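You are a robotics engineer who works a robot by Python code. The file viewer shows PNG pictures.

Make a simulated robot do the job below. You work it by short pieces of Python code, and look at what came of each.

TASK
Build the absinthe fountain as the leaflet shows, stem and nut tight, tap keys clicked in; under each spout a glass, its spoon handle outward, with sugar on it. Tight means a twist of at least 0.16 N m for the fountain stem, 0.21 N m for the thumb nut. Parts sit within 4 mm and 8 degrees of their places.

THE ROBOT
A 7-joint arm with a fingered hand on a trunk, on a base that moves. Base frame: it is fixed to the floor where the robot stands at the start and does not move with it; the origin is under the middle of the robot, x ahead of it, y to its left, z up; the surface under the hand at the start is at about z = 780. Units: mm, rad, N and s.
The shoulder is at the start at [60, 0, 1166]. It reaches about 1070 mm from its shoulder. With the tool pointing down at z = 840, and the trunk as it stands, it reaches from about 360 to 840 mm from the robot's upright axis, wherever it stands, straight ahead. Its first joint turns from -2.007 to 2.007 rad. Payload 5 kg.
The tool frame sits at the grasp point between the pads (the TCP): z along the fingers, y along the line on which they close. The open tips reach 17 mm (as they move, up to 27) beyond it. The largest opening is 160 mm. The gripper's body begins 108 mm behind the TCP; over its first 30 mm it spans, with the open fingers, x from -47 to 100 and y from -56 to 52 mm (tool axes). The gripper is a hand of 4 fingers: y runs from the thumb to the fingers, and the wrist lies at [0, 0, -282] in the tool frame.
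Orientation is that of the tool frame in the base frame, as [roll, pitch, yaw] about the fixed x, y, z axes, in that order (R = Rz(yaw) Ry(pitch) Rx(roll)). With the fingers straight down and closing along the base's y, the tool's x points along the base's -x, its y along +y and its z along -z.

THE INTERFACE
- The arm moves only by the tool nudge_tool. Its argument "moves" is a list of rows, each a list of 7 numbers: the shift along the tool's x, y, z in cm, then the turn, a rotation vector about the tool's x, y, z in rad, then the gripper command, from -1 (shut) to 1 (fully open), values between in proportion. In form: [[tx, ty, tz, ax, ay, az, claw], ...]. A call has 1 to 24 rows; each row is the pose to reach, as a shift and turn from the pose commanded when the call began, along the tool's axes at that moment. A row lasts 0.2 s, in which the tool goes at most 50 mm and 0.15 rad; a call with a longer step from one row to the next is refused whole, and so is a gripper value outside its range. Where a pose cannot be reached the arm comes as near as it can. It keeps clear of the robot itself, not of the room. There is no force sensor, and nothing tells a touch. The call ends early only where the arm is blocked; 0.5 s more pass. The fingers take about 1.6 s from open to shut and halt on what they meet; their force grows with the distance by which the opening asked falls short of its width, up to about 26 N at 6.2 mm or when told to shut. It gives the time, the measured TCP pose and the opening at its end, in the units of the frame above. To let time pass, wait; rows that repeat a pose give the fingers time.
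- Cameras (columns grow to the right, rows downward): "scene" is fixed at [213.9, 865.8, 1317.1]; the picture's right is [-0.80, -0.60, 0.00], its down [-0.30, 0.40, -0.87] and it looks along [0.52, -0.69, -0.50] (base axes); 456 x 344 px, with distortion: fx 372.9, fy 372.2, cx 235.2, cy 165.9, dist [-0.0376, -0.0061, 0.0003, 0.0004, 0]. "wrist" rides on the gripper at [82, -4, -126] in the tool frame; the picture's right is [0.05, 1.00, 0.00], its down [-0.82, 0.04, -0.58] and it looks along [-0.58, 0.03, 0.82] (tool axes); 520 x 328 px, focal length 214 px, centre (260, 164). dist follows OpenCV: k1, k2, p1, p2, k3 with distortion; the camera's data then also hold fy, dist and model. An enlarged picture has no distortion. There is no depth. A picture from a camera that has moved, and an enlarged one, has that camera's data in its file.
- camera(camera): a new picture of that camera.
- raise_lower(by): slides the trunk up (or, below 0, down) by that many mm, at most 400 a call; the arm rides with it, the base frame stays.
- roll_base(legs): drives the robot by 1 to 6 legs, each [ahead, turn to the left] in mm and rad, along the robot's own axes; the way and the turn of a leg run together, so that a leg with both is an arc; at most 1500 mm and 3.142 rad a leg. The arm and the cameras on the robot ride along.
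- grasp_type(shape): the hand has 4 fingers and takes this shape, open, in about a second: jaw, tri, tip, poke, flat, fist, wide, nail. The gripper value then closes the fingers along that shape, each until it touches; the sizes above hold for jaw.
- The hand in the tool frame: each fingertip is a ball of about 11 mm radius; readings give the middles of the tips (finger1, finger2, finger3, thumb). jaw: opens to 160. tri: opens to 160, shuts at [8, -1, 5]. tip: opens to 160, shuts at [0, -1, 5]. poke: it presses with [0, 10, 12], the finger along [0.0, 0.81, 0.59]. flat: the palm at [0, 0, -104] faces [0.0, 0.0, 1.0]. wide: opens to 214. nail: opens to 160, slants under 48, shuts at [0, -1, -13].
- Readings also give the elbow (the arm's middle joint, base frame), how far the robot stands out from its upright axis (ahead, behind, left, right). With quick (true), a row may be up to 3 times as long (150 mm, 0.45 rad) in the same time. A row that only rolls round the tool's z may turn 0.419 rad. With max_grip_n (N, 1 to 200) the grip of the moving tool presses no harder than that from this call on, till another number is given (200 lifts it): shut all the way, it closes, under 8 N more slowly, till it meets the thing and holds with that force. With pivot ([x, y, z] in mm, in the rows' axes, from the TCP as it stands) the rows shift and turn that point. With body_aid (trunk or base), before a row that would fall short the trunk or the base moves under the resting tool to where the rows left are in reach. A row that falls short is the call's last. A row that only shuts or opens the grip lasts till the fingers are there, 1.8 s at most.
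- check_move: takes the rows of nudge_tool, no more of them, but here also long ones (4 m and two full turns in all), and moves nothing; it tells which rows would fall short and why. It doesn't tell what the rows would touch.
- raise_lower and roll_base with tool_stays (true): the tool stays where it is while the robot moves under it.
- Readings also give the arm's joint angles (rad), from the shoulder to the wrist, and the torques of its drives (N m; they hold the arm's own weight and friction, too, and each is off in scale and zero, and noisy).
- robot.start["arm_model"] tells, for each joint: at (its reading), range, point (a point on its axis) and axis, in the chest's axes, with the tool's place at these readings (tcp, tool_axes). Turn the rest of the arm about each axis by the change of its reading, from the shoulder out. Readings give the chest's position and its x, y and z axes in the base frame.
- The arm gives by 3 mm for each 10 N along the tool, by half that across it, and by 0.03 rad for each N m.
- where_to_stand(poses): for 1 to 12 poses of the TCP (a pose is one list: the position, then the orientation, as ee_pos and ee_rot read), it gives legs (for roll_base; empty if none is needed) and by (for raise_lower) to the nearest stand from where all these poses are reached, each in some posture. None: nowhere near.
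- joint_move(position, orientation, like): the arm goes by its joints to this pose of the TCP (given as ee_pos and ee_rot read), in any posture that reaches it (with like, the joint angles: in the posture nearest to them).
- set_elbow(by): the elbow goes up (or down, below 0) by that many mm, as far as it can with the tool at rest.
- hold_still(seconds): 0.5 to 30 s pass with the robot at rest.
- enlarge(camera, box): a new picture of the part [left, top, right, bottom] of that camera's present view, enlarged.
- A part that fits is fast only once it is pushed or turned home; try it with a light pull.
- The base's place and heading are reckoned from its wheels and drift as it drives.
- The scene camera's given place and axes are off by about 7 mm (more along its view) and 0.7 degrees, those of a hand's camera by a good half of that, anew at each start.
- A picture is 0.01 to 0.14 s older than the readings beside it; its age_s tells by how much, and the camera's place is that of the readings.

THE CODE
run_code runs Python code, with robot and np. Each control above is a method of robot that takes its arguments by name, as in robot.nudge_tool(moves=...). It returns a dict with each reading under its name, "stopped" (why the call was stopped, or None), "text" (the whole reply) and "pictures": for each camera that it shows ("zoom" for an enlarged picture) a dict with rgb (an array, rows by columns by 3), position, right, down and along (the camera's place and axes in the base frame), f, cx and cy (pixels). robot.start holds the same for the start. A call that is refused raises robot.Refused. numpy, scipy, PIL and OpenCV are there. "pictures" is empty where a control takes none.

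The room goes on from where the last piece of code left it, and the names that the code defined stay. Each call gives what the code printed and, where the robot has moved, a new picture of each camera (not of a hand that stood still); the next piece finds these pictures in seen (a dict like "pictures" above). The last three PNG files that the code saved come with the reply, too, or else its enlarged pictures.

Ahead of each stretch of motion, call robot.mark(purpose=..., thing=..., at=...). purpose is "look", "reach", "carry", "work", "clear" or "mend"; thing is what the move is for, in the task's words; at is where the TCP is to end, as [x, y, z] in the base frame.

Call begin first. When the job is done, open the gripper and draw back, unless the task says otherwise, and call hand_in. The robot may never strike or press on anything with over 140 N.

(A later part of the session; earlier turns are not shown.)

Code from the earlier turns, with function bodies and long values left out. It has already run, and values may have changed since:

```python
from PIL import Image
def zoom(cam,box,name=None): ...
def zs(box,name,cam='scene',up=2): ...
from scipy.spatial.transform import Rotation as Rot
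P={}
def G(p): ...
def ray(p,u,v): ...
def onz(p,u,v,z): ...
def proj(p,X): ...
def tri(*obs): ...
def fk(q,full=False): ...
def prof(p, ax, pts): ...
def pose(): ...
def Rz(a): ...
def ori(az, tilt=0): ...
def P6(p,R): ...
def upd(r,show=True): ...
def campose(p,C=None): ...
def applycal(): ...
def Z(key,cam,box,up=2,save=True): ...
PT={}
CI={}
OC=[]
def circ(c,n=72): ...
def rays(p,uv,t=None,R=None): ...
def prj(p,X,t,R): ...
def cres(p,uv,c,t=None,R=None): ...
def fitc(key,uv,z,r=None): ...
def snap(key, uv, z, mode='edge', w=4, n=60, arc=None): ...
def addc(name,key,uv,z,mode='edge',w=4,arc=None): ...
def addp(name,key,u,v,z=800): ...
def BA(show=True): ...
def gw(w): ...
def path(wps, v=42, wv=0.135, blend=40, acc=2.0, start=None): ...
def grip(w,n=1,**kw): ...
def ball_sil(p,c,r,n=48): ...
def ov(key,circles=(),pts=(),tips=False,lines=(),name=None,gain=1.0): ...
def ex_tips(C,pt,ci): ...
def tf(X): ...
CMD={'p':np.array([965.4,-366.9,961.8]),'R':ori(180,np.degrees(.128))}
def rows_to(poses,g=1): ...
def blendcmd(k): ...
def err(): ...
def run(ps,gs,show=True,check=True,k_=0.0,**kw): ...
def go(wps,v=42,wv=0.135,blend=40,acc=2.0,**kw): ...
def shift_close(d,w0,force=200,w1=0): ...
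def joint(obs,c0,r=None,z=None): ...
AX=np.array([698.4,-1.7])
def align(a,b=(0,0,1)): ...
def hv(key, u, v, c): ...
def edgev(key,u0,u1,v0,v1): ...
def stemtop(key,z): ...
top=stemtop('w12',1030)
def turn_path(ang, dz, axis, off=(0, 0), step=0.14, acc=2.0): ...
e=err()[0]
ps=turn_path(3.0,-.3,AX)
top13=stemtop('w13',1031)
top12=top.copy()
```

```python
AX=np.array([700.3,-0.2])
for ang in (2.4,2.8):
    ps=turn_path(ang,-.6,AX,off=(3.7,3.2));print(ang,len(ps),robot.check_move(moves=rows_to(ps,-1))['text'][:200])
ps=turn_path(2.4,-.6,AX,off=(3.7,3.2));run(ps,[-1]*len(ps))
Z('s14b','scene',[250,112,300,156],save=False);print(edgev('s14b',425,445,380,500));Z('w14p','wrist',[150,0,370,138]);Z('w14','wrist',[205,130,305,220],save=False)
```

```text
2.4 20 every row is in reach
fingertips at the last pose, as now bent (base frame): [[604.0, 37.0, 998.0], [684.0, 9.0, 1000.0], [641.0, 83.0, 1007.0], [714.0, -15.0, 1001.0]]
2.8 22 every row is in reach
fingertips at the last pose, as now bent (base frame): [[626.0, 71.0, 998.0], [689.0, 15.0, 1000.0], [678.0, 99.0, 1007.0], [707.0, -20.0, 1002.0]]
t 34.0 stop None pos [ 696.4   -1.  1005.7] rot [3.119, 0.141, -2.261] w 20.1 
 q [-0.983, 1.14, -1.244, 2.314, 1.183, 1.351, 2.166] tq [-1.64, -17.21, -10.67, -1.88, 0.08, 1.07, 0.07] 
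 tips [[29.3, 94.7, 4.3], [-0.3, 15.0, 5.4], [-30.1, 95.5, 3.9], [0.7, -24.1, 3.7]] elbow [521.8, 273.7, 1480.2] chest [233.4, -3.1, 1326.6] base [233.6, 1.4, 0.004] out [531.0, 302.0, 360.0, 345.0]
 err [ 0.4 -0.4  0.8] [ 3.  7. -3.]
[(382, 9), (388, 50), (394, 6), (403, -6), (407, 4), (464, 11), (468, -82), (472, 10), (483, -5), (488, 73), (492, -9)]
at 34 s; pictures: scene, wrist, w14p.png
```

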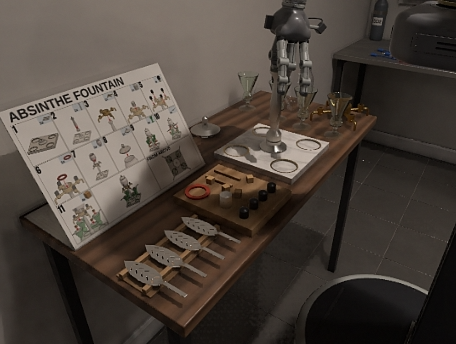

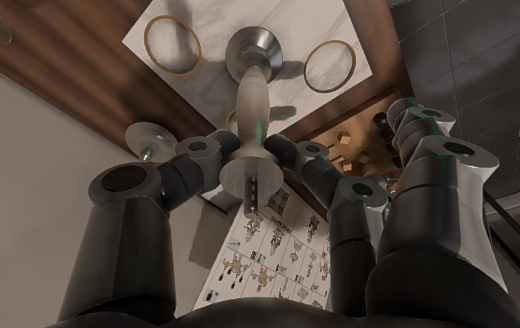

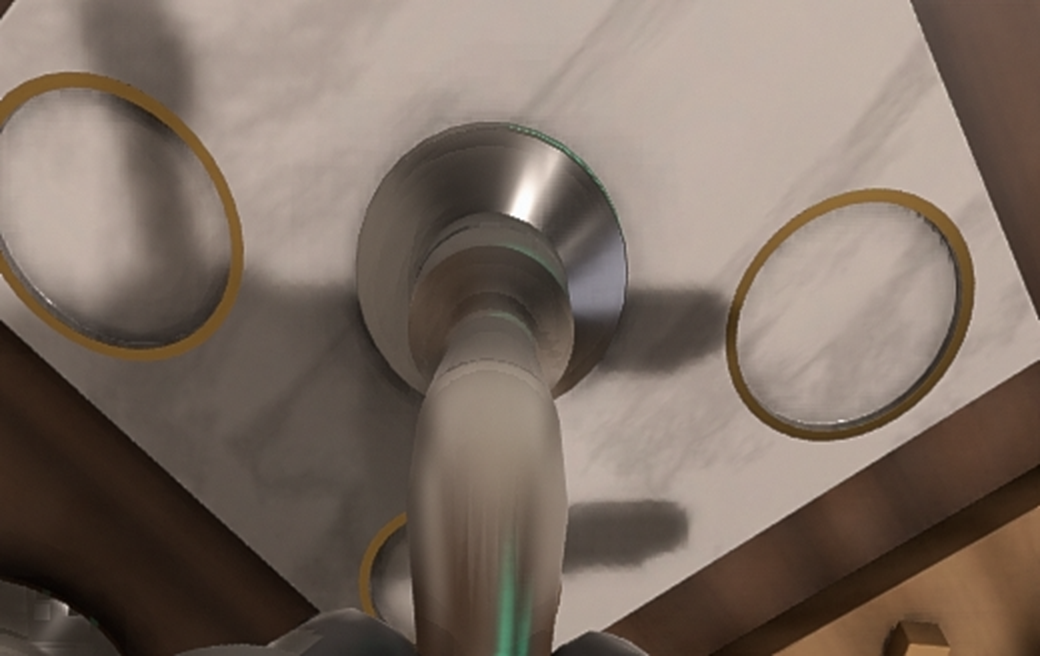

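```python
def ramp(ang,step,acc=2.0):
    n=int(np.ceil(abs(ang)/step+acc));t=np.arange(n)+.5;vel=np.minimum(1,np.minimum(t,n-t)/acc);return np.cumsum(vel)/vel.sum()
def vpose(az,z,off=(0,-2.5),ax=None):
    R=ori(az);ax=AX if ax is None else ax;return np.array([*ax,z])-R@np.array([*off,0]),R
def roll_rows(az0,az1,z0,z1,off,step=.39,acc=1.6):
    return [vpose(az0+(az1-az0)*s,z0+(z1-z0)*s,off) for s in ramp(np.radians(az1-az0),step,acc)]
addc('rBR','w14p',[(2,112),(75,79),(180,132),(237,255),(145,353),(5,272)],799,'gold',9)
addc('rFL','w14p',[(732,335),(790,228),(875,195),(967,285),(900,405),(822,434)],799,'gold',9)
OC.append(('stemtop3','w14',snap('w14',stemtop('w14',1029),1029,'edge',5,arc=lambda u,v:abs(u-500)>100 or v<300)[0]))
BA(False);print(CI['stemtop3'],np.mean([CI[n][:3] for n in('rFR','rFL','rBL','rBR')],0))
CMD['R']=Rot.from_rotvec([.002,.003,-.002]).as_matrix()@CMD['R']
robot.mark(purpose='work',thing='fountain stem',at=[700,0,1004])
a0=-129.5;z=1004.5
p1,R1=vpose(a0+6,z)
ps=[(CMD['p'],CMD['R']),((CMD['p']+p1)/2,ori(a0+3,4)),(p1,R1)]+roll_rows(a0+6,243,z,z,(0,-2.5))
print(len(ps))
try: run(ps,[gw(38)]*len(ps))
except robot.Refused as e: print('refused',e)
```

```text
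rBR w14p [778.791 -76.657 799.     35.569] 46 rms 0.23
rFL w14p [619.004  74.813 799.     35.644] 60 rms 0.20
cost 137.9 wrist [1.789 2.082 1.884] [-1.565  3.034 -3.163] sd [0.291 0.761 0.911] [1.122 1.176 1.088] 
scene [ 5.572  6.223 10.324] [-4.166  9.917  0.128] e0 [-0.761 -0.87  -0.001]
[ 700.085   -0.37  1028.809   20.055] [700.143  -0.239 798.151]
22
Traceback (most recent call last):
  File "code38", line 17, in <module>
    try: run(ps,[gw(38)]*len(ps))
         ~~~^^^^^^^^^^^^^^^^^^^^^
  File "code25", line 19, in run
    if not c.startswith('every row'): raise RuntimeError(c)
                                      ^^^^^^^^^^^^^^^^^^^^^
RuntimeError: would fall short: row 13, 14, 15, 16, 17, 18 (row 13: the arm would meet the robot's body; short by 0.0 mm and 1.745 rad; another posture of the arm reaches the last pose; with body_aid the robot looks for a place from which the rows are in reach)
fingertips at the last pose, as now bent (base frame): [[599.0, 17.0, 1000.0], [685.0, 7.0, 999.0], [627.0, 70.0, 1000.0], [719.0, -10.0, 1002.0]]
at 34 s; pictures: scene, wrist
```

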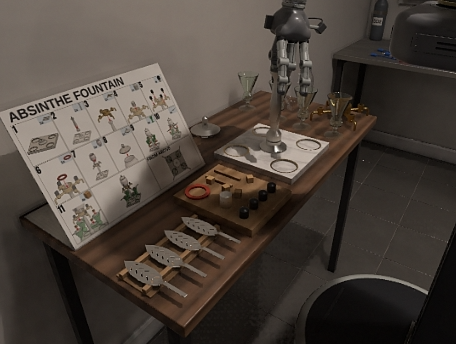

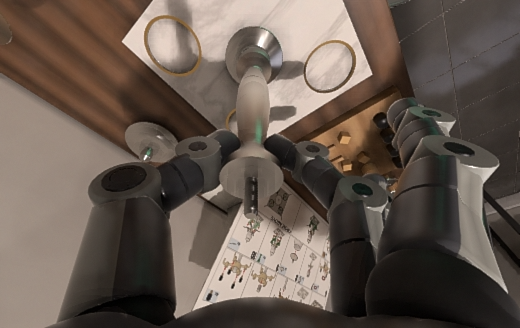

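```python
def rows_to(poses,g=1):
    p0,R0=CMD['p'],CMD['R']; rows=[];prev=np.zeros(3)
    for i,(p,R) in enumerate(poses):
        gi=g[i] if hasattr(g,'__len__') else g
        rv=Rot.from_matrix(R0.T@R).as_rotvec();a=np.linalg.norm(rv)
        if a>1e-6: rv=min([rv*(1+2*np.pi*k/a) for k in(-1,0,1)],key=lambda x:np.linalg.norm(x-prev))
        prev=rv
        rows.append([*(R0.T@(np.array(p)-p0)/10),*rv,gi])
    return np.array(rows).tolist()
AX=np.array([700.2,-0.3])
p1,R1=vpose(a0+6,z)
psA=[(CMD['p'],CMD['R']),((CMD['p']+p1)/2,ori(a0+3,4)),(p1,R1)]+roll_rows(a0+6,220,z,z,(0,-2.5))
print(np.array(rows_to(psA,-.5)).round(2));print(robot.check_move(moves=rows_to(psA,-.5))['text'])
```

```text
[[ 0.    0.    0.    0.    0.    0.   -0.5 ]
 [-0.13 -0.03  0.04  0.01  0.07 -0.05 -0.5 ]
 [-0.26 -0.06  0.08  0.01  0.14 -0.1  -0.5 ]
 [-0.23 -0.06  0.07  0.    0.14 -0.22 -0.5 ]
 [-0.15 -0.1   0.06 -0.02  0.14 -0.59 -0.5 ]
 [-0.08 -0.17  0.05 -0.05  0.14 -0.97 -0.5 ]
 [-0.04 -0.26  0.04 -0.08  0.13 -1.36 -0.5 ]
 [-0.04 -0.35  0.04 -0.11  0.12 -1.74 -0.5 ]
 [-0.07 -0.44  0.04 -0.14  0.1  -2.13 -0.5 ]
 [-0.14 -0.51  0.05 -0.17  0.08 -2.51 -0.5 ]
 [-0.23 -0.55  0.06 -0.2   0.05 -2.9  -0.5 ]
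 [-0.32 -0.56  0.07 -0.24  0.01 -3.29 -0.5 ]
 [-0.41 -0.52  0.09 -0.27 -0.04 -3.67 -0.5 ]
 [-0.48 -0.46  0.1  -0.31 -0.11 -4.05 -0.5 ]
 [-0.52 -0.37  0.11 -0.35 -0.2  -4.43 -0.5 ]
 [-0.53 -0.28  0.11 -0.4  -0.35 -4.81 -0.5 ]
 [-0.5  -0.19  0.11 -0.45 -0.59 -5.17 -0.5 ]
 [-0.44 -0.11  0.1  -0.54 -1.08 -5.47 -0.5 ]
 [-0.36 -0.07  0.09 -0.72 -2.45 -5.37 -0.5 ]
 [-0.33 -0.06  0.09 -0.83 -3.64 -4.76 -0.5 ]]
every row is in reach
fingertips at the last pose, as now bent (base frame): [[614.0, 55.0, 1000.0], [689.0, 12.0, 999.0], [660.0, 94.0, 1000.0], [714.0, -17.0, 1001.0]]
at 34 s; pictures: scene, wrist
```

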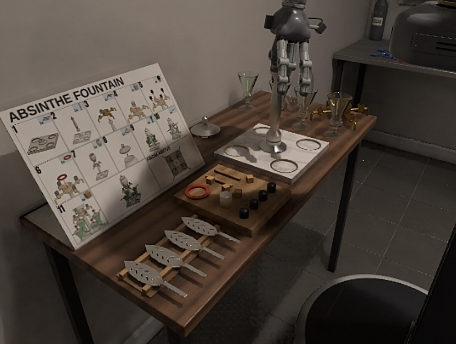

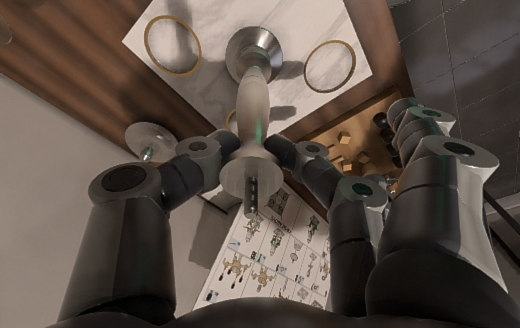

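```python
p1,R1=vpose(a0+18,z)
ps=[(CMD['p'],CMD['R']),(CMD['p']*.67+p1*.33,ori(a0+5,5.4)),(CMD['p']*.33+p1*.67,ori(a0+12,2.7)),(p1,R1)]
run(ps,[gw(38)]*4)
ps=roll_rows(a0+18,235,z,z,(0,-2.5));print(len(ps))
try: run(ps,[gw(38)]*len(ps))
except robot.Refused as e: print('refused',e)
Z('w15','wrist',[205,130,305,220])
```

```text
t 36.1 stop None pos [ 696.7    0.1 1005. ] rot [-3.14, 0.002, -1.936] w 37.1 
 q [-1.054, 1.161, -1.251, 2.257, 1.077, 1.265, 2.058] tq [-0.34, -16.18, -10.48, -2.21, 0.0, 0.01, 0.1] 
 tips [[30.4, 125.6, -14.9], [0.6, 28.5, 5.9], [-29.4, 123.4, -13.3], [0.0, -31.5, 4.0]] elbow [500.2, 291.7, 1466.7] chest [233.1, -2.8, 1326.6] base [233.6, 1.4, 0.004] out [548.0, 302.0, 380.0, 345.0]
 err [-1.2 -0.5  0.5] [ 1. -2. 10.]
18
t 40.2 stop None pos [ 697.6    0.7 1005.1] rot [-3.137, 0.003, -2.173] w 37.1 
 q [-0.007, 0.527, -0.002, 2.255, -0.101, 0.41, -2.639] tq [-0.56, -18.76, -1.15, -6.13, 0.05, 0.22, 0.12] 
 tips [[30.4, 125.6, -14.9], [0.6, 28.5, 5.9], [-30.4, 122.0, -12.9], [0.0, -31.5, 4.0]] elbow [520.7, 0.8, 1639.2] chest [233.1, -2.6, 1327.1] base [233.6, 1.4, 0.004] out [543.0, 302.0, 345.0, 345.0]
 err [-0.6 -0.4  0.6] [-0. -5.  9.]
at 40 s; pictures: scene, wrist, w15.png
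```

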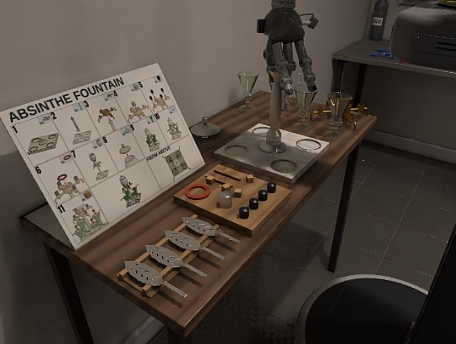

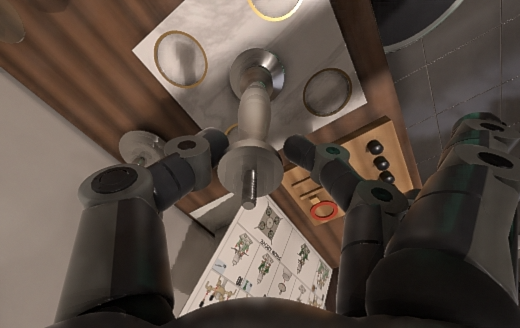

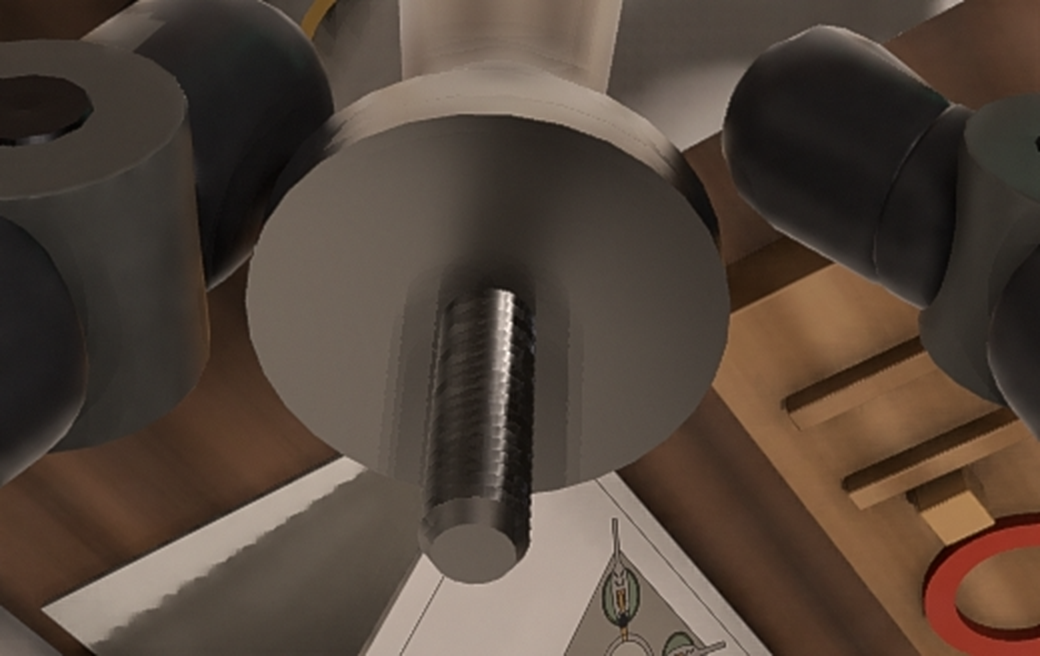

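```python
blendcmd(.6)
def stroke(az0,az1,z0,z1,off=(0,-2.5),force=200,step=.39,w=0):
    ps=[(CMD['p'],CMD['R'])]+roll_rows(az0,az1,z0,z1,off,step)
    return run(ps,[gw(w)]*len(ps),max_grip_n=force)
def windback(az0,az1,z,w,off=(0,-2.5)):
    ps=[(CMD['p'],CMD['R'])]+roll_rows(az0,az1,z,z,off)
    return run(ps,[gw(w)]*len(ps))
def gap(k):
    Z(k,'scene',[250,112,300,156],save=False);print(edgev(k,425,445,440,500))
try: stroke(235,-82,1004.3,1003.2)
except robot.Refused as e: print('refused',e)
gap('s16')
```

```text
t 44.9 stop None pos [ 698.6   -1.5 1002.3] rot [3.137, -0.003, -1.442] w 17.1 
 q [-1.021, 1.098, -1.199, 2.248, 1.059, 1.175, 1.609] tq [-1.38, -18.48, -9.61, -2.87, 0.04, 0.95, 0.02] 
 tips [[29.7, 95.5, 5.0], [-0.2, 14.0, 6.0], [-30.1, 94.0, 5.2], [-0.7, -23.2, 2.8]] elbow [506.1, 278.5, 1488.5] chest [233.5, -3.2, 1326.6] base [233.6, 1.4, 0.002] out [546.0, 302.0, 366.0, 345.0]
 err [ 0.9 -0.9 -0.9] [ -4.   4. -11.]
[(469, 12), (473, -72), (484, -6), (488, 75), (492, -9)]
at 45 s; pictures: scene, wrist, 149_zoom.png
```

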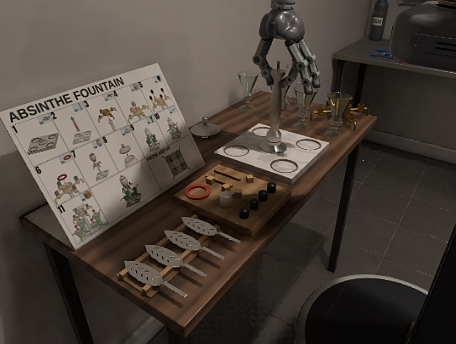

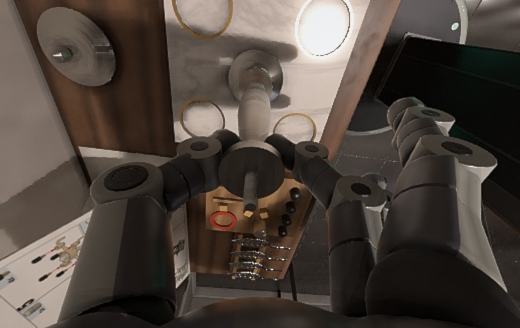

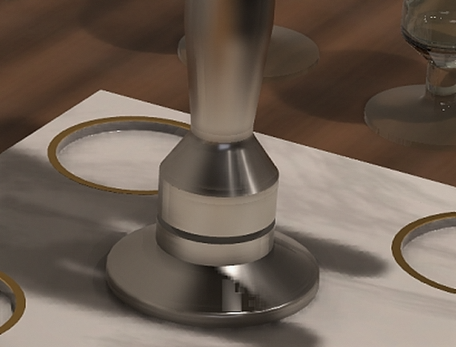

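```python
windback(-82,235,1003.2,38);stroke(235,-100,1003.2,1002.0);gap('s17')
windback(-100,235,1002.0,38);stroke(235,-100,1002.0,1000.9);gap('s18');Image.fromarray(P['s18']['rgb']).save('a.png')
```

```text
t 49.6 stop None pos [ 696.6    1.4 1004.4] rot [3.139, -0.006, -2.181] w 38.6 
 q [-0.023, 0.532, -0.014, 2.25, -0.094, 0.421, -2.637] tq [-0.53, -19.25, -1.04, -5.79, 0.13, -0.02, 0.17] 
 tips [[30.3, 123.0, -12.6], [0.3, 28.3, 5.5], [-30.3, 124.9, -14.7], [0.1, -32.6, 4.1]] elbow [523.3, 0.3, 1641.4] chest [233.0, -0.9, 1326.7] base [233.6, 1.4, 0.004] out [543.0, 302.0, 345.0, 345.0]
 err [-1.6  0.3  1.2] [-3.  6.  1.]
t 54.8 stop None pos [ 697.1    0.4 1000.5] rot [3.133, 0.001, -1.754] w 17.7 
 q [-1.038, 1.152, -1.234, 2.246, 1.066, 1.255, 1.885] tq [-0.87, -18.15, -11.85, -4.95, 1.0, 0.39, 0.14] 
 tips [[29.5, 95.9, 4.0], [0.0, 13.0, 6.5], [-29.4, 95.3, 4.1], [-0.3, -24.3, 3.3]] elbow [510.8, 288.9, 1469.6] chest [233.5, -1.1, 1325.2] base [233.6, 1.4, 0.004] out [546.0, 302.0, 376.0, 345.0]
 err [-0.6  0.3 -1.5] [ 3.  8. -9.]
[(475, 10), (479, -82), (483, 5), (488, 75), (492, -8)]
t 59.7 stop None pos [ 698.5    2.6 1001.7] rot [-3.14, -0.004, -2.177] w 39.3 
 q [-0.017, 0.536, -0.01, 2.251, -0.099, 0.41, -2.635] tq [-0.05, -18.3, -0.74, -6.05, 0.11, 0.05, 0.14] 
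 tips [[30.3, 124.2, -15.2], [0.2, 29.0, 6.3], [-30.6, 124.0, -14.3], [-0.2, -31.9, 4.1]] elbow [525.3, 2.9, 1640.7] chest [233.4, -0.9, 1326.8] base [233.6, 1.4, 0.004] out [543.0, 302.0, 345.0, 345.0]
 err [ 0.3  1.5 -0.3] [-4.  1.  5.]
t 65.1 stop None pos [697.6  -0.5 999.6] rot [3.133, 0.002, -1.755] w 18.3 
 q [-1.037, 1.157, -1.232, 2.246, 1.075, 1.255, 1.878] tq [-0.7, -18.7, -10.55, -2.6, -0.06, 0.55, 0.11] 
 tips [[29.4, 99.4, 2.4], [0.1, 14.3, 5.0], [-29.5, 94.9, 5.3], [0.6, -22.5, 2.2]] elbow [509.5, 290.9, 1468.7] chest [233.6, -1.3, 1326.3] base [233.6, 1.4, 0.004] out [546.0, 302.0, 377.0, 345.0]
 err [-0.1 -0.6 -1.3] [  4.   8. -10.]
[(480, 10), (484, -82), (488, 83), (492, -11)]
at 65 s; pictures: scene, wrist, a.png
```

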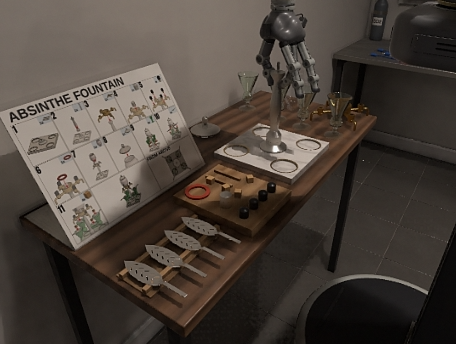

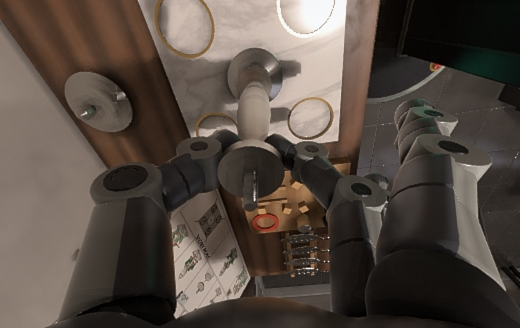

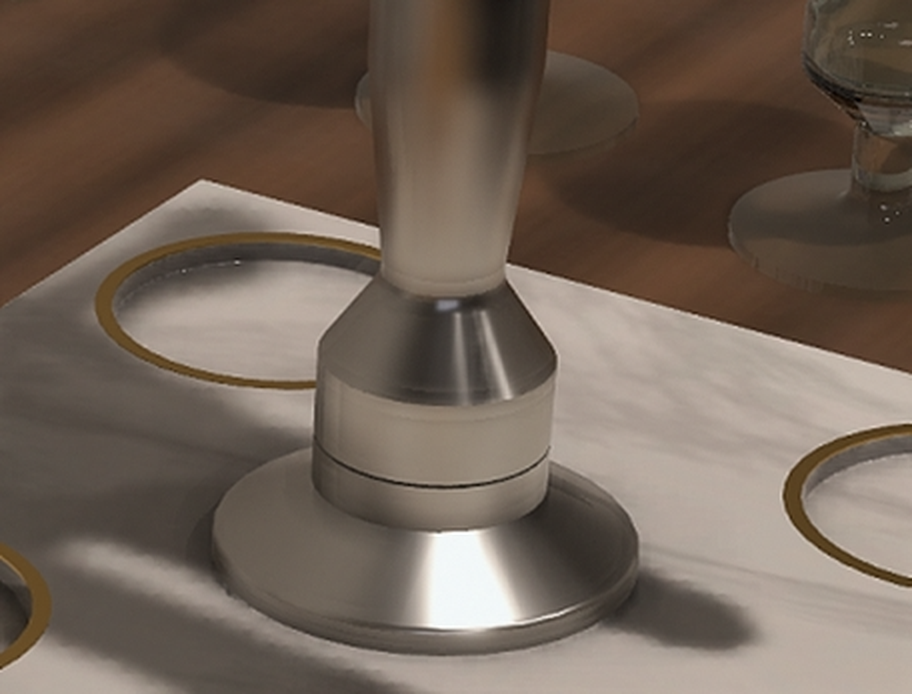

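```python
windback(-100,235,1000.9,38);stroke(235,55,1000.9,1000.2);gap('s19')
def tq(n=8):
    T=np.array([robot.camera(camera='scene').get('joint torques',[np.nan]*7) for _ in range(n)]);return T.mean(0).round(2),T.std(0).round(2)
print(tq());Z('w19','wrist',[205,130,305,220])
```

```text
t 69.9 stop None pos [ 697.6    0.5 1000.6] rot [-3.14, 0.002, -2.175] w 38.3 
 q [-0.014, 0.539, -0.007, 2.253, -0.093, 0.4, -2.639] tq [-0.86, -18.92, -0.5, -5.21, 0.2, 0.01, 0.17] 
 tips [[30.5, 125.3, -14.7], [-0.3, 29.7, 7.6], [-30.0, 123.8, -14.0], [-0.8, -30.6, 3.6]] elbow [526.6, 1.6, 1637.2] chest [232.2, -1.9, 1324.7] base [233.6, 1.4, 0.004] out [543.0, 302.0, 345.0, 345.0]
 err [-0.6 -0.6 -0.3] [ 1. -2.  7.]
t 73.6 stop None pos [703.8   2.6 998. ] rot [3.129, -0.009, 0.962] w 15.1 
 q [-0.695, 0.719, -0.771, 2.246, 0.855, 0.66, -0.438] tq [1.95, -17.85, -9.95, -3.68, -0.71, -0.64, 0.44] 
 tips [[30.2, 95.2, 4.4], [0.1, 14.9, 6.0], [-29.6, 95.2, 3.9], [-0.4, -21.0, 3.7]] elbow [524.3, 155.8, 1598.9] chest [233.0, 0.0, 1327.7] base [233.6, 1.4, 0.004] out [583.0, 302.0, 345.0, 345.0]
 err [ 1.6  4.3 -2.2] [  0. -15.   2.]
[(486, -10), (490, 10)]
(array([nan, nan, nan, nan, nan, nan, nan]), array([nan, nan, nan, nan, nan, nan, nan]))
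at 74 s; pictures: scene, wrist, w19.png
```

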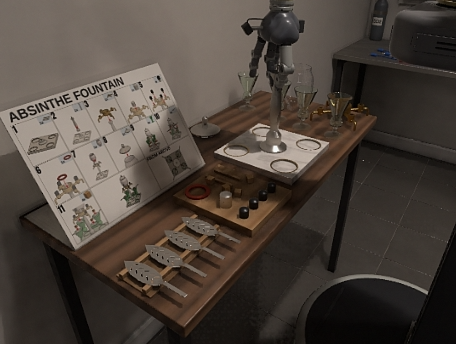

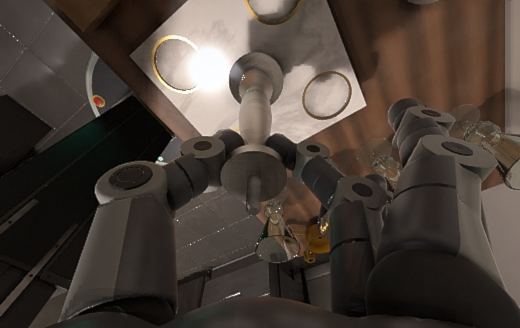

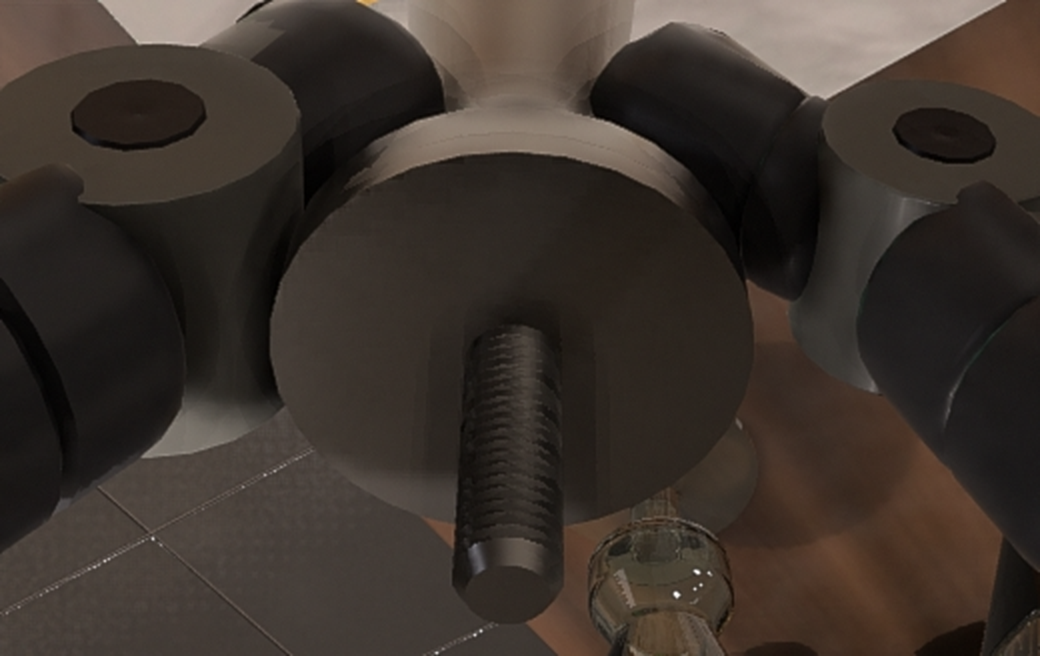

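```python
p0=CMD['p'].copy();e=err()[0]*[.7,.7,.5]
ps=[(vpose(55-a,1000.2)[0]+e*min(1,a/8),ori(55-a)) for a in(4,9,13,15)]
run(ps,[-1]*4);Z('w20','wrist',[205,130,305,220]);Z('s20','scene',[210,110,335,195])
for n in ['rFR','rFL','rBL','rBR']: print(snap('s20',CI[n],CI[n][2],'gold',8)[1],snap('s_base',CI[n],CI[n][2],'gold',8)[1])
```

```text
t 74.8 stop None pos [706.9   2.5 998.1] rot [3.129, -0.006, 0.697] w 14.6 
 q [-0.759, 0.763, -0.84, 2.239, 0.897, 0.712, -0.218] tq [1.7, -16.08, -9.05, -1.73, -0.88, 0.04, 0.3] 
 tips [[30.2, 95.2, 4.4], [-0.3, 15.2, 5.1], [-29.6, 95.2, 3.9], [-0.6, -20.2, 3.1]] elbow [520.7, 172.5, 1591.5] chest [233.2, -0.1, 1327.2] base [233.6, 1.4, 0.004] out [574.0, 302.0, 345.0, 345.0]
 err [ 4.   1.7 -1. ] [ -6. -13.  -1.]
[624.096 -80.38  798.115  35.725] [624.261 -80.729 798.115  35.724]
[619.169  75.545 798.117  35.755] [619.285  75.232 798.117  35.745]
[775.308  80.669 798.239  35.446] [775.496  80.056 798.239  35.719]
[780.371 -75.754 798.134  35.667] [780.578 -76.078 798.134  35.673]
at 75 s; pictures: scene, wrist, w20.png, s20.png
```

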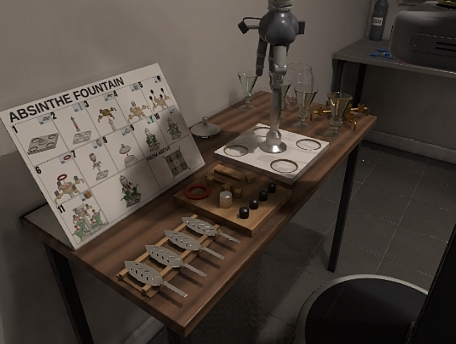

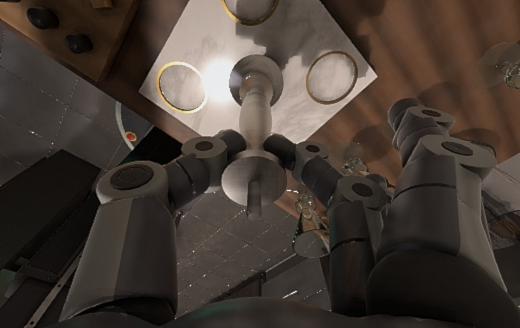

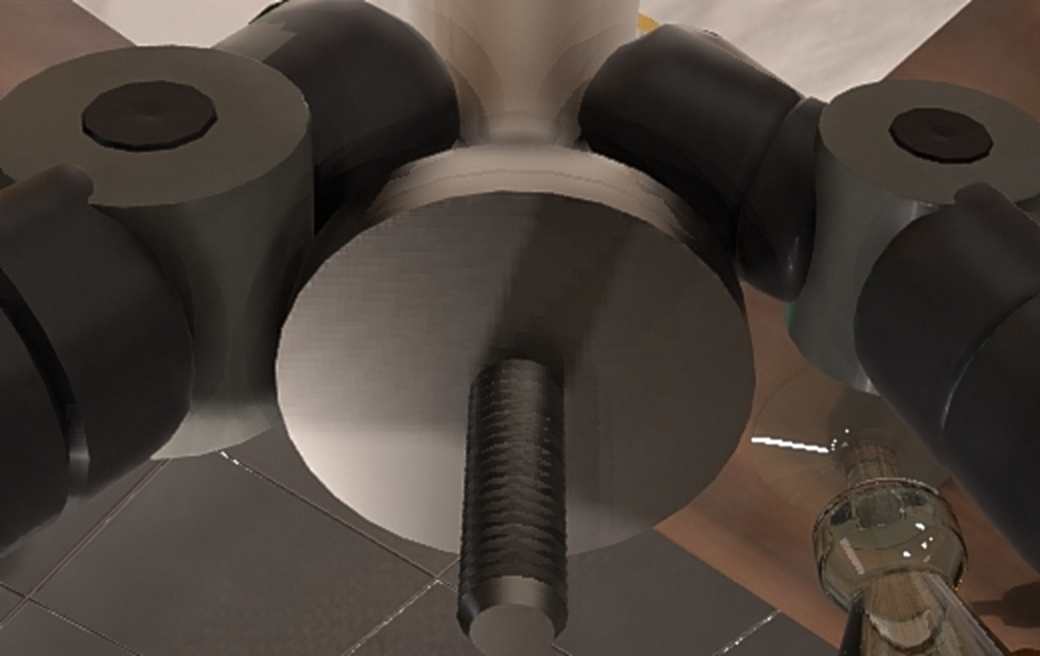

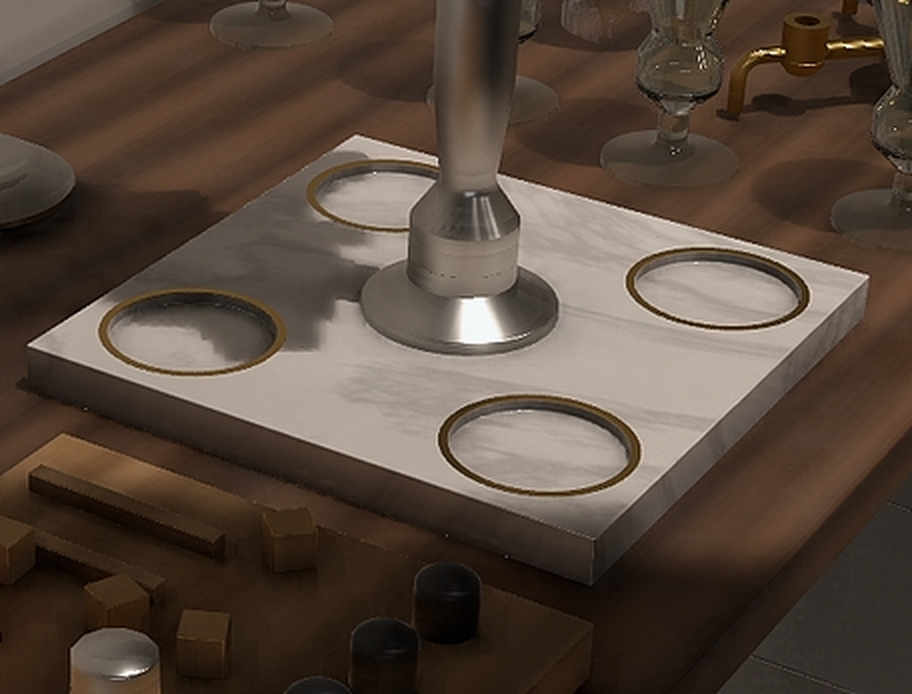

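```python
robot.mark(purpose='work',thing='fountain stem',at=[700,0,1023])
pa,Ra=vpose(44,1003,(0,-1.5));pb_,Rb=vpose(62,1022.5,(0,-1.5))
ps=[(CMD['p'],CMD['R']),(pa,Ra),((pa*.6+pb_*.4),ori(51)),(pa*.2+pb_*.8,ori(58)),(pb_,Rb)]
run(ps,[gw(56)]*5)
Z('w21','wrist',[205,110,305,200])
t1,_=snap('w21',[*CI['stemtop3'][:2],1024,20],1024,'edge',22,arc=lambda u,v:abs(u-500)>100 or v<300);top=fitc('w21',t1,1024,r=20.05);print(top,tf(top))
```

```text
t 77.5 stop None pos [ 702.3   -0.8 1022.6] rot [3.141, -0.001, 1.078] w 55.5 
 q [-0.731, 0.672, -0.826, 2.246, 0.744, 0.71, -0.492] tq [0.21, -16.7, -6.37, -6.42, 0.08, -0.02, 0.29] 
 tips [[29.9, 125.1, -15.2], [0.3, 38.4, 5.8], [-30.5, 124.2, -15.2], [0.2, -40.1, 3.9]] elbow [505.8, 152.8, 1612.4] chest [232.7, 0.1, 1326.9] base [233.6, 1.4, 0.004] out [611.0, 302.0, 345.0, 345.0]
 err [0.8 0.2 0.1] [ 1. -1. -4.]
[ 700.448   -1.115 1023.809   20.05 ] [-1.152 -1.482 -1.211]
at 77 s; pictures: scene, wrist, w21.png
```

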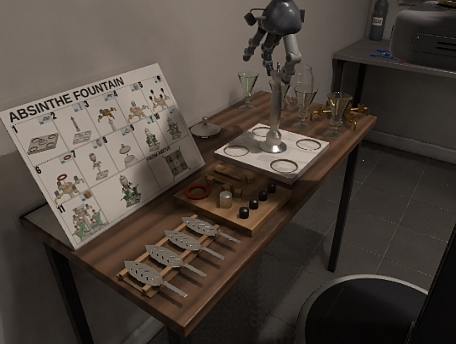

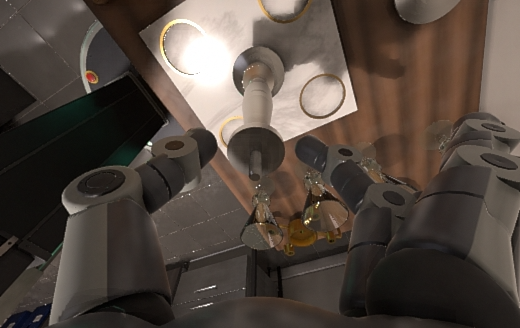

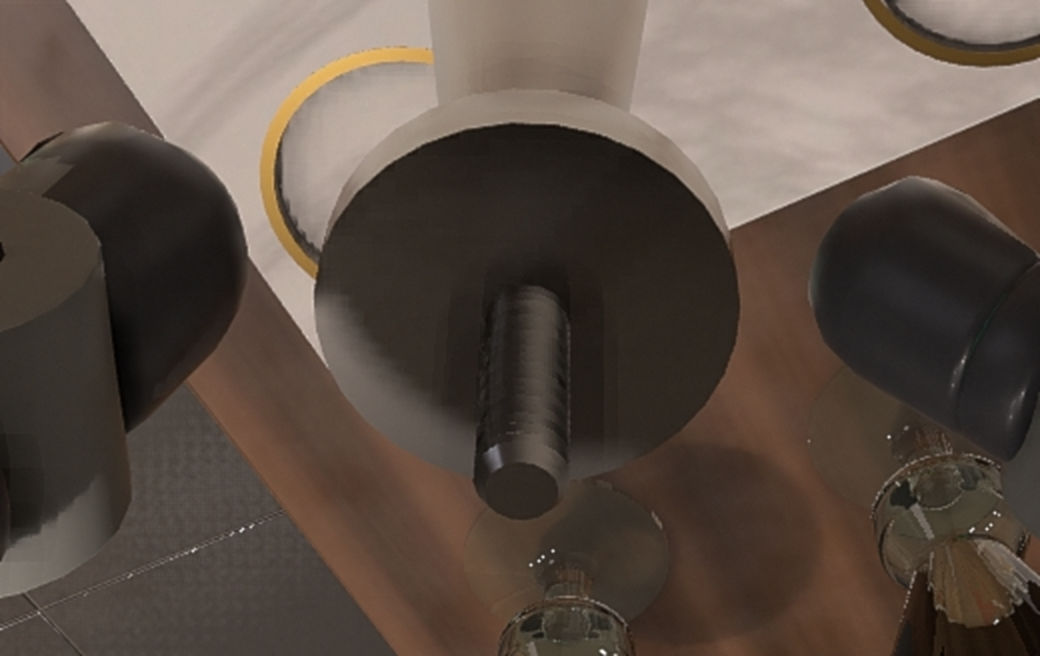

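```python
blendcmd(.7)
p1,R1=vpose(62,1022.2,(0,-1.5),ax=[700.3,-.7])
ps=[(p1,R1),(p1,R1)]+[vpose(62-a,1022.2,(0,-1.5),ax=[700.3,-.7]) for a in(4,10,16,20)]
run(ps,[gw(50)]+[-1]*5)
Z('w22','wrist',[205,110,305,200])
print(robot.enlarge(camera='scene',box=[250,112,300,156]).keys())
```

```text
t 79.9 stop None pos [ 696.5   -4.1 1018.7] rot [-3.136, 0.006, 0.746] w 34.0 
 q [-0.782, 0.717, -0.892, 2.251, 0.796, 0.766, -0.234] tq [-2.16, -20.53, -6.47, -11.77, 1.95, 0.12, 0.58] 
 tips [[29.5, 99.6, 3.2], [0.2, 25.6, 6.4], [-29.1, 106.5, -0.8], [-0.5, -28.8, 2.5]] elbow [508.1, 168.4, 1601.5] chest [231.9, -0.6, 1325.4] base [233.5, 1.4, 0.002] out [569.0, 302.0, 345.0, 345.0]
 err [-4.8 -2.3 -3.5] [ 0.  8. 13.]
dict_keys(['stopped', 'text', '7.85 times; it has an f, cx and cy of its own', 'pictures'])
at 80 s; pictures: scene, wrist, w22.png
```

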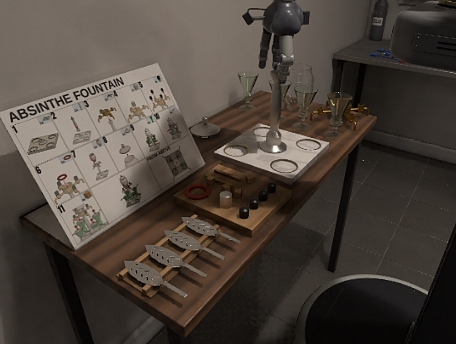

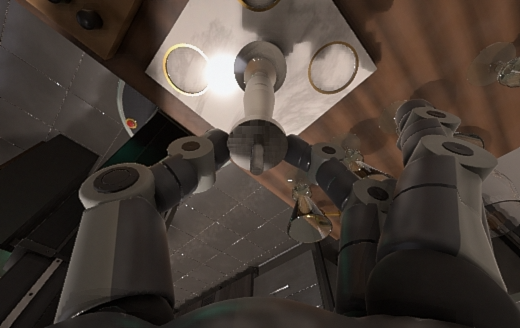

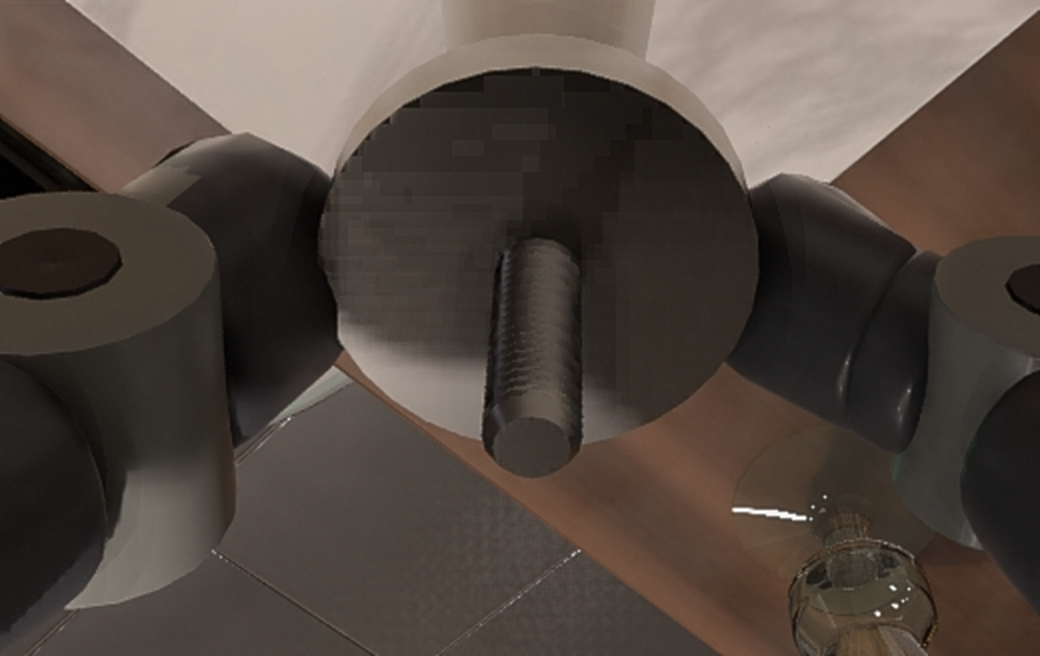

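```python
addc('cupO','w_man',[(289,345),(300,300),(370,272),(450,305),(486,375),(470,425),(408,449),(330,415)],828,'edge',3)
addc('cupI','w_man',[(300,345),(315,300),(370,282),(440,310),(475,375),(460,420),(408,438),(335,405)],828,'edge',3)
print(onz('w_man',402,344,806),[onz('w_man',402,344,z) for z in(800,810)])
robot.mark(purpose='clear',thing='fountain stem',at=[700,0,1085])
p0=CMD['p'].copy()
ps,gs=path([(p0+[0,0,65],ori(38),90),([655,-300,1030],ori(8),100),([643,-369,925],ori(3.6),100)],start=(CMD['p'],CMD['R']))
run([(p0,CMD['R'])]+ps[:3],[gw(66)]+[max(g,gw(66)) for g in gs[:3]],show=False) if False else None
robot.mark(purpose='reach',thing='manifold with the four spouts',at=[643,-369,925])
run([(p0,CMD['R'])]+ps,[gw(66)]+[max(g,gw(66)) for g in gs])
Z('w23','wrist',[150,20,370,160]);Z('s23','scene',[295,70,385,145])
```

```text
cupO w_man [ 645.738 -372.209  828.      35.679] 56 rms 0.27
cupI w_man [ 645.744 -372.297  828.      31.471] 53 rms 0.34
[ 647.591 -373.86   806.   ] [array([ 650.463, -376.332,  800.   ]), array([ 645.676, -372.212,  810.   ])]
t 85.0 stop None pos [ 642.4 -368.6  923.1] rot [3.139, 0.002, 0.067] w 98.2 
 q [0.147, 1.098, -0.822, 1.888, 0.977, 0.897, -0.426] tq [-0.69, -22.55, -9.17, -3.88, 0.06, -0.22, 0.11] 
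 tips [[30.0, 123.8, -15.1], [0.1, 60.4, 5.8], [-29.5, 126.3, -14.5], [0.2, -61.3, 4.1]] elbow [643.3, -85.4, 1478.1] chest [232.7, -0.1, 1325.8] base [233.6, 1.4, 0.004] out [517.0, 302.0, 345.0, 509.0]
 err [-0.6  0.4 -1.9] [-3.  2.  4.]
at 85 s; pictures: scene, wrist, w23.png, s23.png
```

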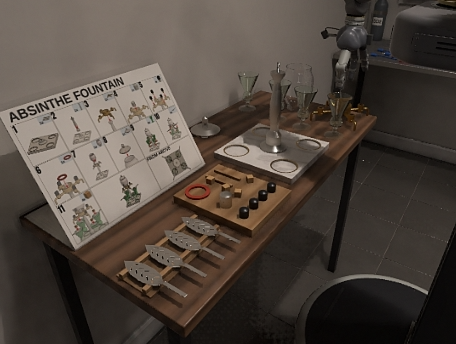

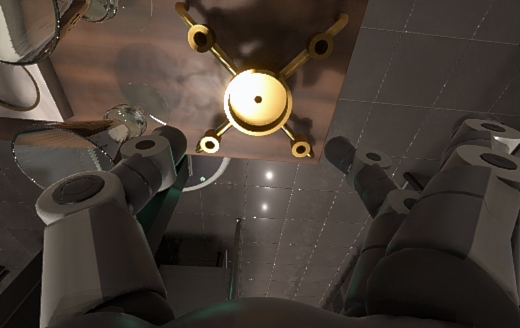

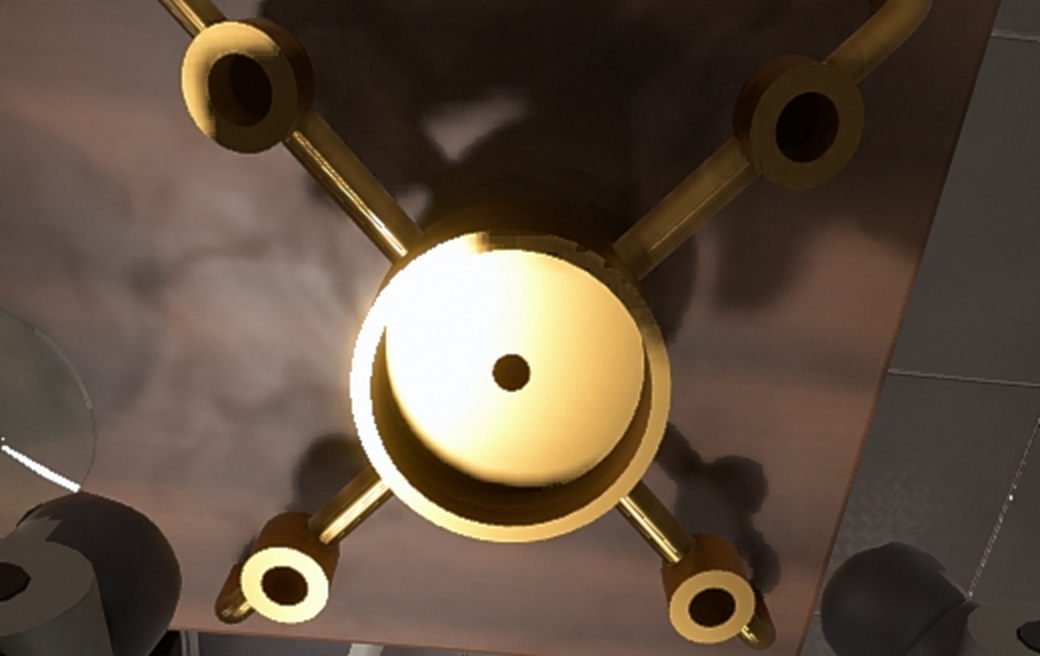

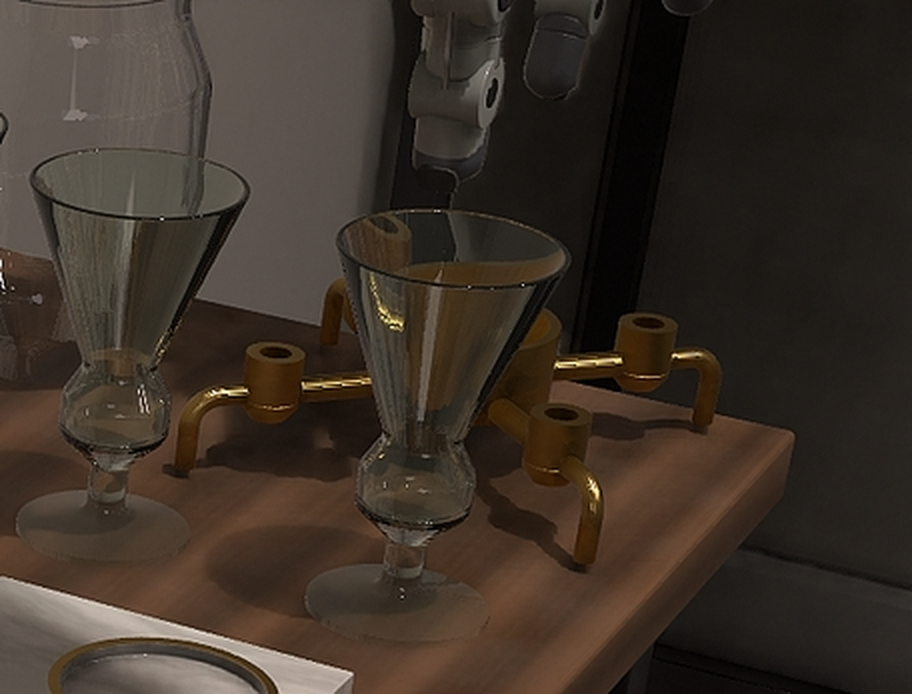

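```python
addc('cupO','w23',[(351,390),(385,285),(500,232),(630,285),(671,392),(620,500),(508,542),(400,505)],833,'edge',4,arc=lambda u,v:v>320)
addc('cupI','w23',[(372,390),(410,490),(510,527),(605,490),(651,390),(600,280),(505,250)],833,'edge',4,arc=lambda u,v:v>345 or (v<270))
addp('hole','w23',511,372,815);addp('hole','w_man',402,344)
addp('sk_a','w23',240,89);addp('sk_b','w23',807,126);addp('sk_c','w23',285,585);addp('sk_d','w23',712,607)
addc('skO','w23',[(241,583),(285,547),(329,585),(286,622)],826,'edge',3);addc('skI','w23',[(262,585),(285,566),(308,586),(285,604)],826,'edge',3)
addc('holeC','w23',[(493,372),(511,354),(530,372),(511,391)],813,'edge',3)
addp('spout_a','s_man',184,469,780);addp('spout_d','s_man',704,426,780);addp('spout_c','s_man',583,566,780)
for n in('skO','skI','holeC'): CI.pop(n)
OC[:]=[o for o in OC if o[0] in CI]
BA(False)
for n in('cupO','cupI'):print(n,CI[n])
for n in('hole','sk_a','sk_b','sk_c','sk_d','spout_a','spout_d','spout_c'):print(n,PT[n])
S=np.array([PT['sk_'+k] for k in'abcd']);mc=S.mean(0);print(mc,np.degrees(np.arctan2(*(S-mc)[:,[1,0]].T))%90,np.linalg.norm((S-mc)[:,:2],axis=1))
RG=np.array([CI[n][:3] for n in('rFR','rFL','rBL','rBR')]);rc=RG.mean(0);print(rc,np.degrees(np.arctan2(*(RG-rc)[:,[1,0]].T))%90,np.linalg.norm((RG-rc)[:,:2],axis=1))
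print(prof('s_man',PT['sk_c'][:2],[(563,413),(563,470),(560,486)]),prof('s_man',mc[:2],[(561,320),(553,385)]))
```

```text
cupO w23 [ 642.341 -368.366  833.      35.547] 38 rms 0.29
cupI w23 [ 642.462 -368.498  833.      31.273] 44 rms 0.33
skO w23 [ 583.754 -316.471  826.      11.227] 60 rms 0.20
skI w23 [ 583.707 -316.44   826.       5.952] 60 rms 0.20
holeC w23 [ 641.757 -368.501  813.       4.468] 60 rms 0.23
cost 142.5 wrist [1.985 2.147 2.119] [-1.52   2.988 -3.079] sd [0.258 0.739 0.889] [1.089 1.052 0.984] 
scene [ 5.642  5.631 12.534] [-3.983 10.085  0.04 ] e0 [-0.362 -0.636 -0.001]
cupO [ 642.917 -368.772  834.755   35.145]
cupI [ 643.018 -368.915  834.567   30.975]
hole [ 643.048 -368.86   816.662]
sk_a [ 694.934 -310.229  826.944]
sk_b [ 702.052 -420.741  826.094]
sk_c [ 584.3   -317.295  826.769]
sk_d [ 591.398 -427.645  826.453]
spout_a [ 717.512 -289.445  780.   ]
spout_d [ 570.255 -453.689  780.   ]
spout_c [ 560.438 -296.189  780.   ]
[ 643.171 -368.977  826.565] [48.617 48.68  48.72  48.572] [78.299 78.4   78.338 78.245]
[700.176  -0.231 798.931] [46.806 46.747 46.833 46.692] [109.908 110.094 110.013 110.146]
[(-0.2, 827.1), (-3.7, 805.0), (-3.6, 798.6)] [(-34.2, 838.1), (-35.4, 811.8)]
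at 85 s; pictures: none, as the robot has not moved
```

```python
blendcmd(.4)
MC=np.array([643.1,-368.9])
pg,Rg=vpose(3.65,830.5,(0,-1),ax=MC)
robot.mark(purpose='reach',thing='manifold with the four spouts',at=pg.tolist())
go([(pg,Rg,88)],v=25)
e=err()[0];print(tf([*MC,826]))
Z('w24','wrist',[150,60,370,220])
```

```text
t 86.6 stop None pos [ 643.  -369.6  829.9] rot [3.139, 0.002, 0.067] w 87.6 
 q [0.223, 1.279, -0.707, 1.78, 1.155, 0.799, -0.475] tq [-0.34, -25.25, -9.17, -2.56, 0.1, -0.2, 0.12] 
 tips [[30.1, 125.1, -14.7], [0.8, 54.4, 5.9], [-29.5, 126.3, -14.5], [-0.1, -55.6, 4.7]] elbow [660.8, -110.9, 1411.0] chest [232.9, -0.9, 1327.3] base [233.6, 1.4, 0.004] out [518.0, 302.0, 345.0, 510.0]
 err [-0.2  0.3 -0.6] [-3.  2.  3.]
[ 0.154 -0.702  3.898]
at 87 s; pictures: scene, wrist, w24.png
```

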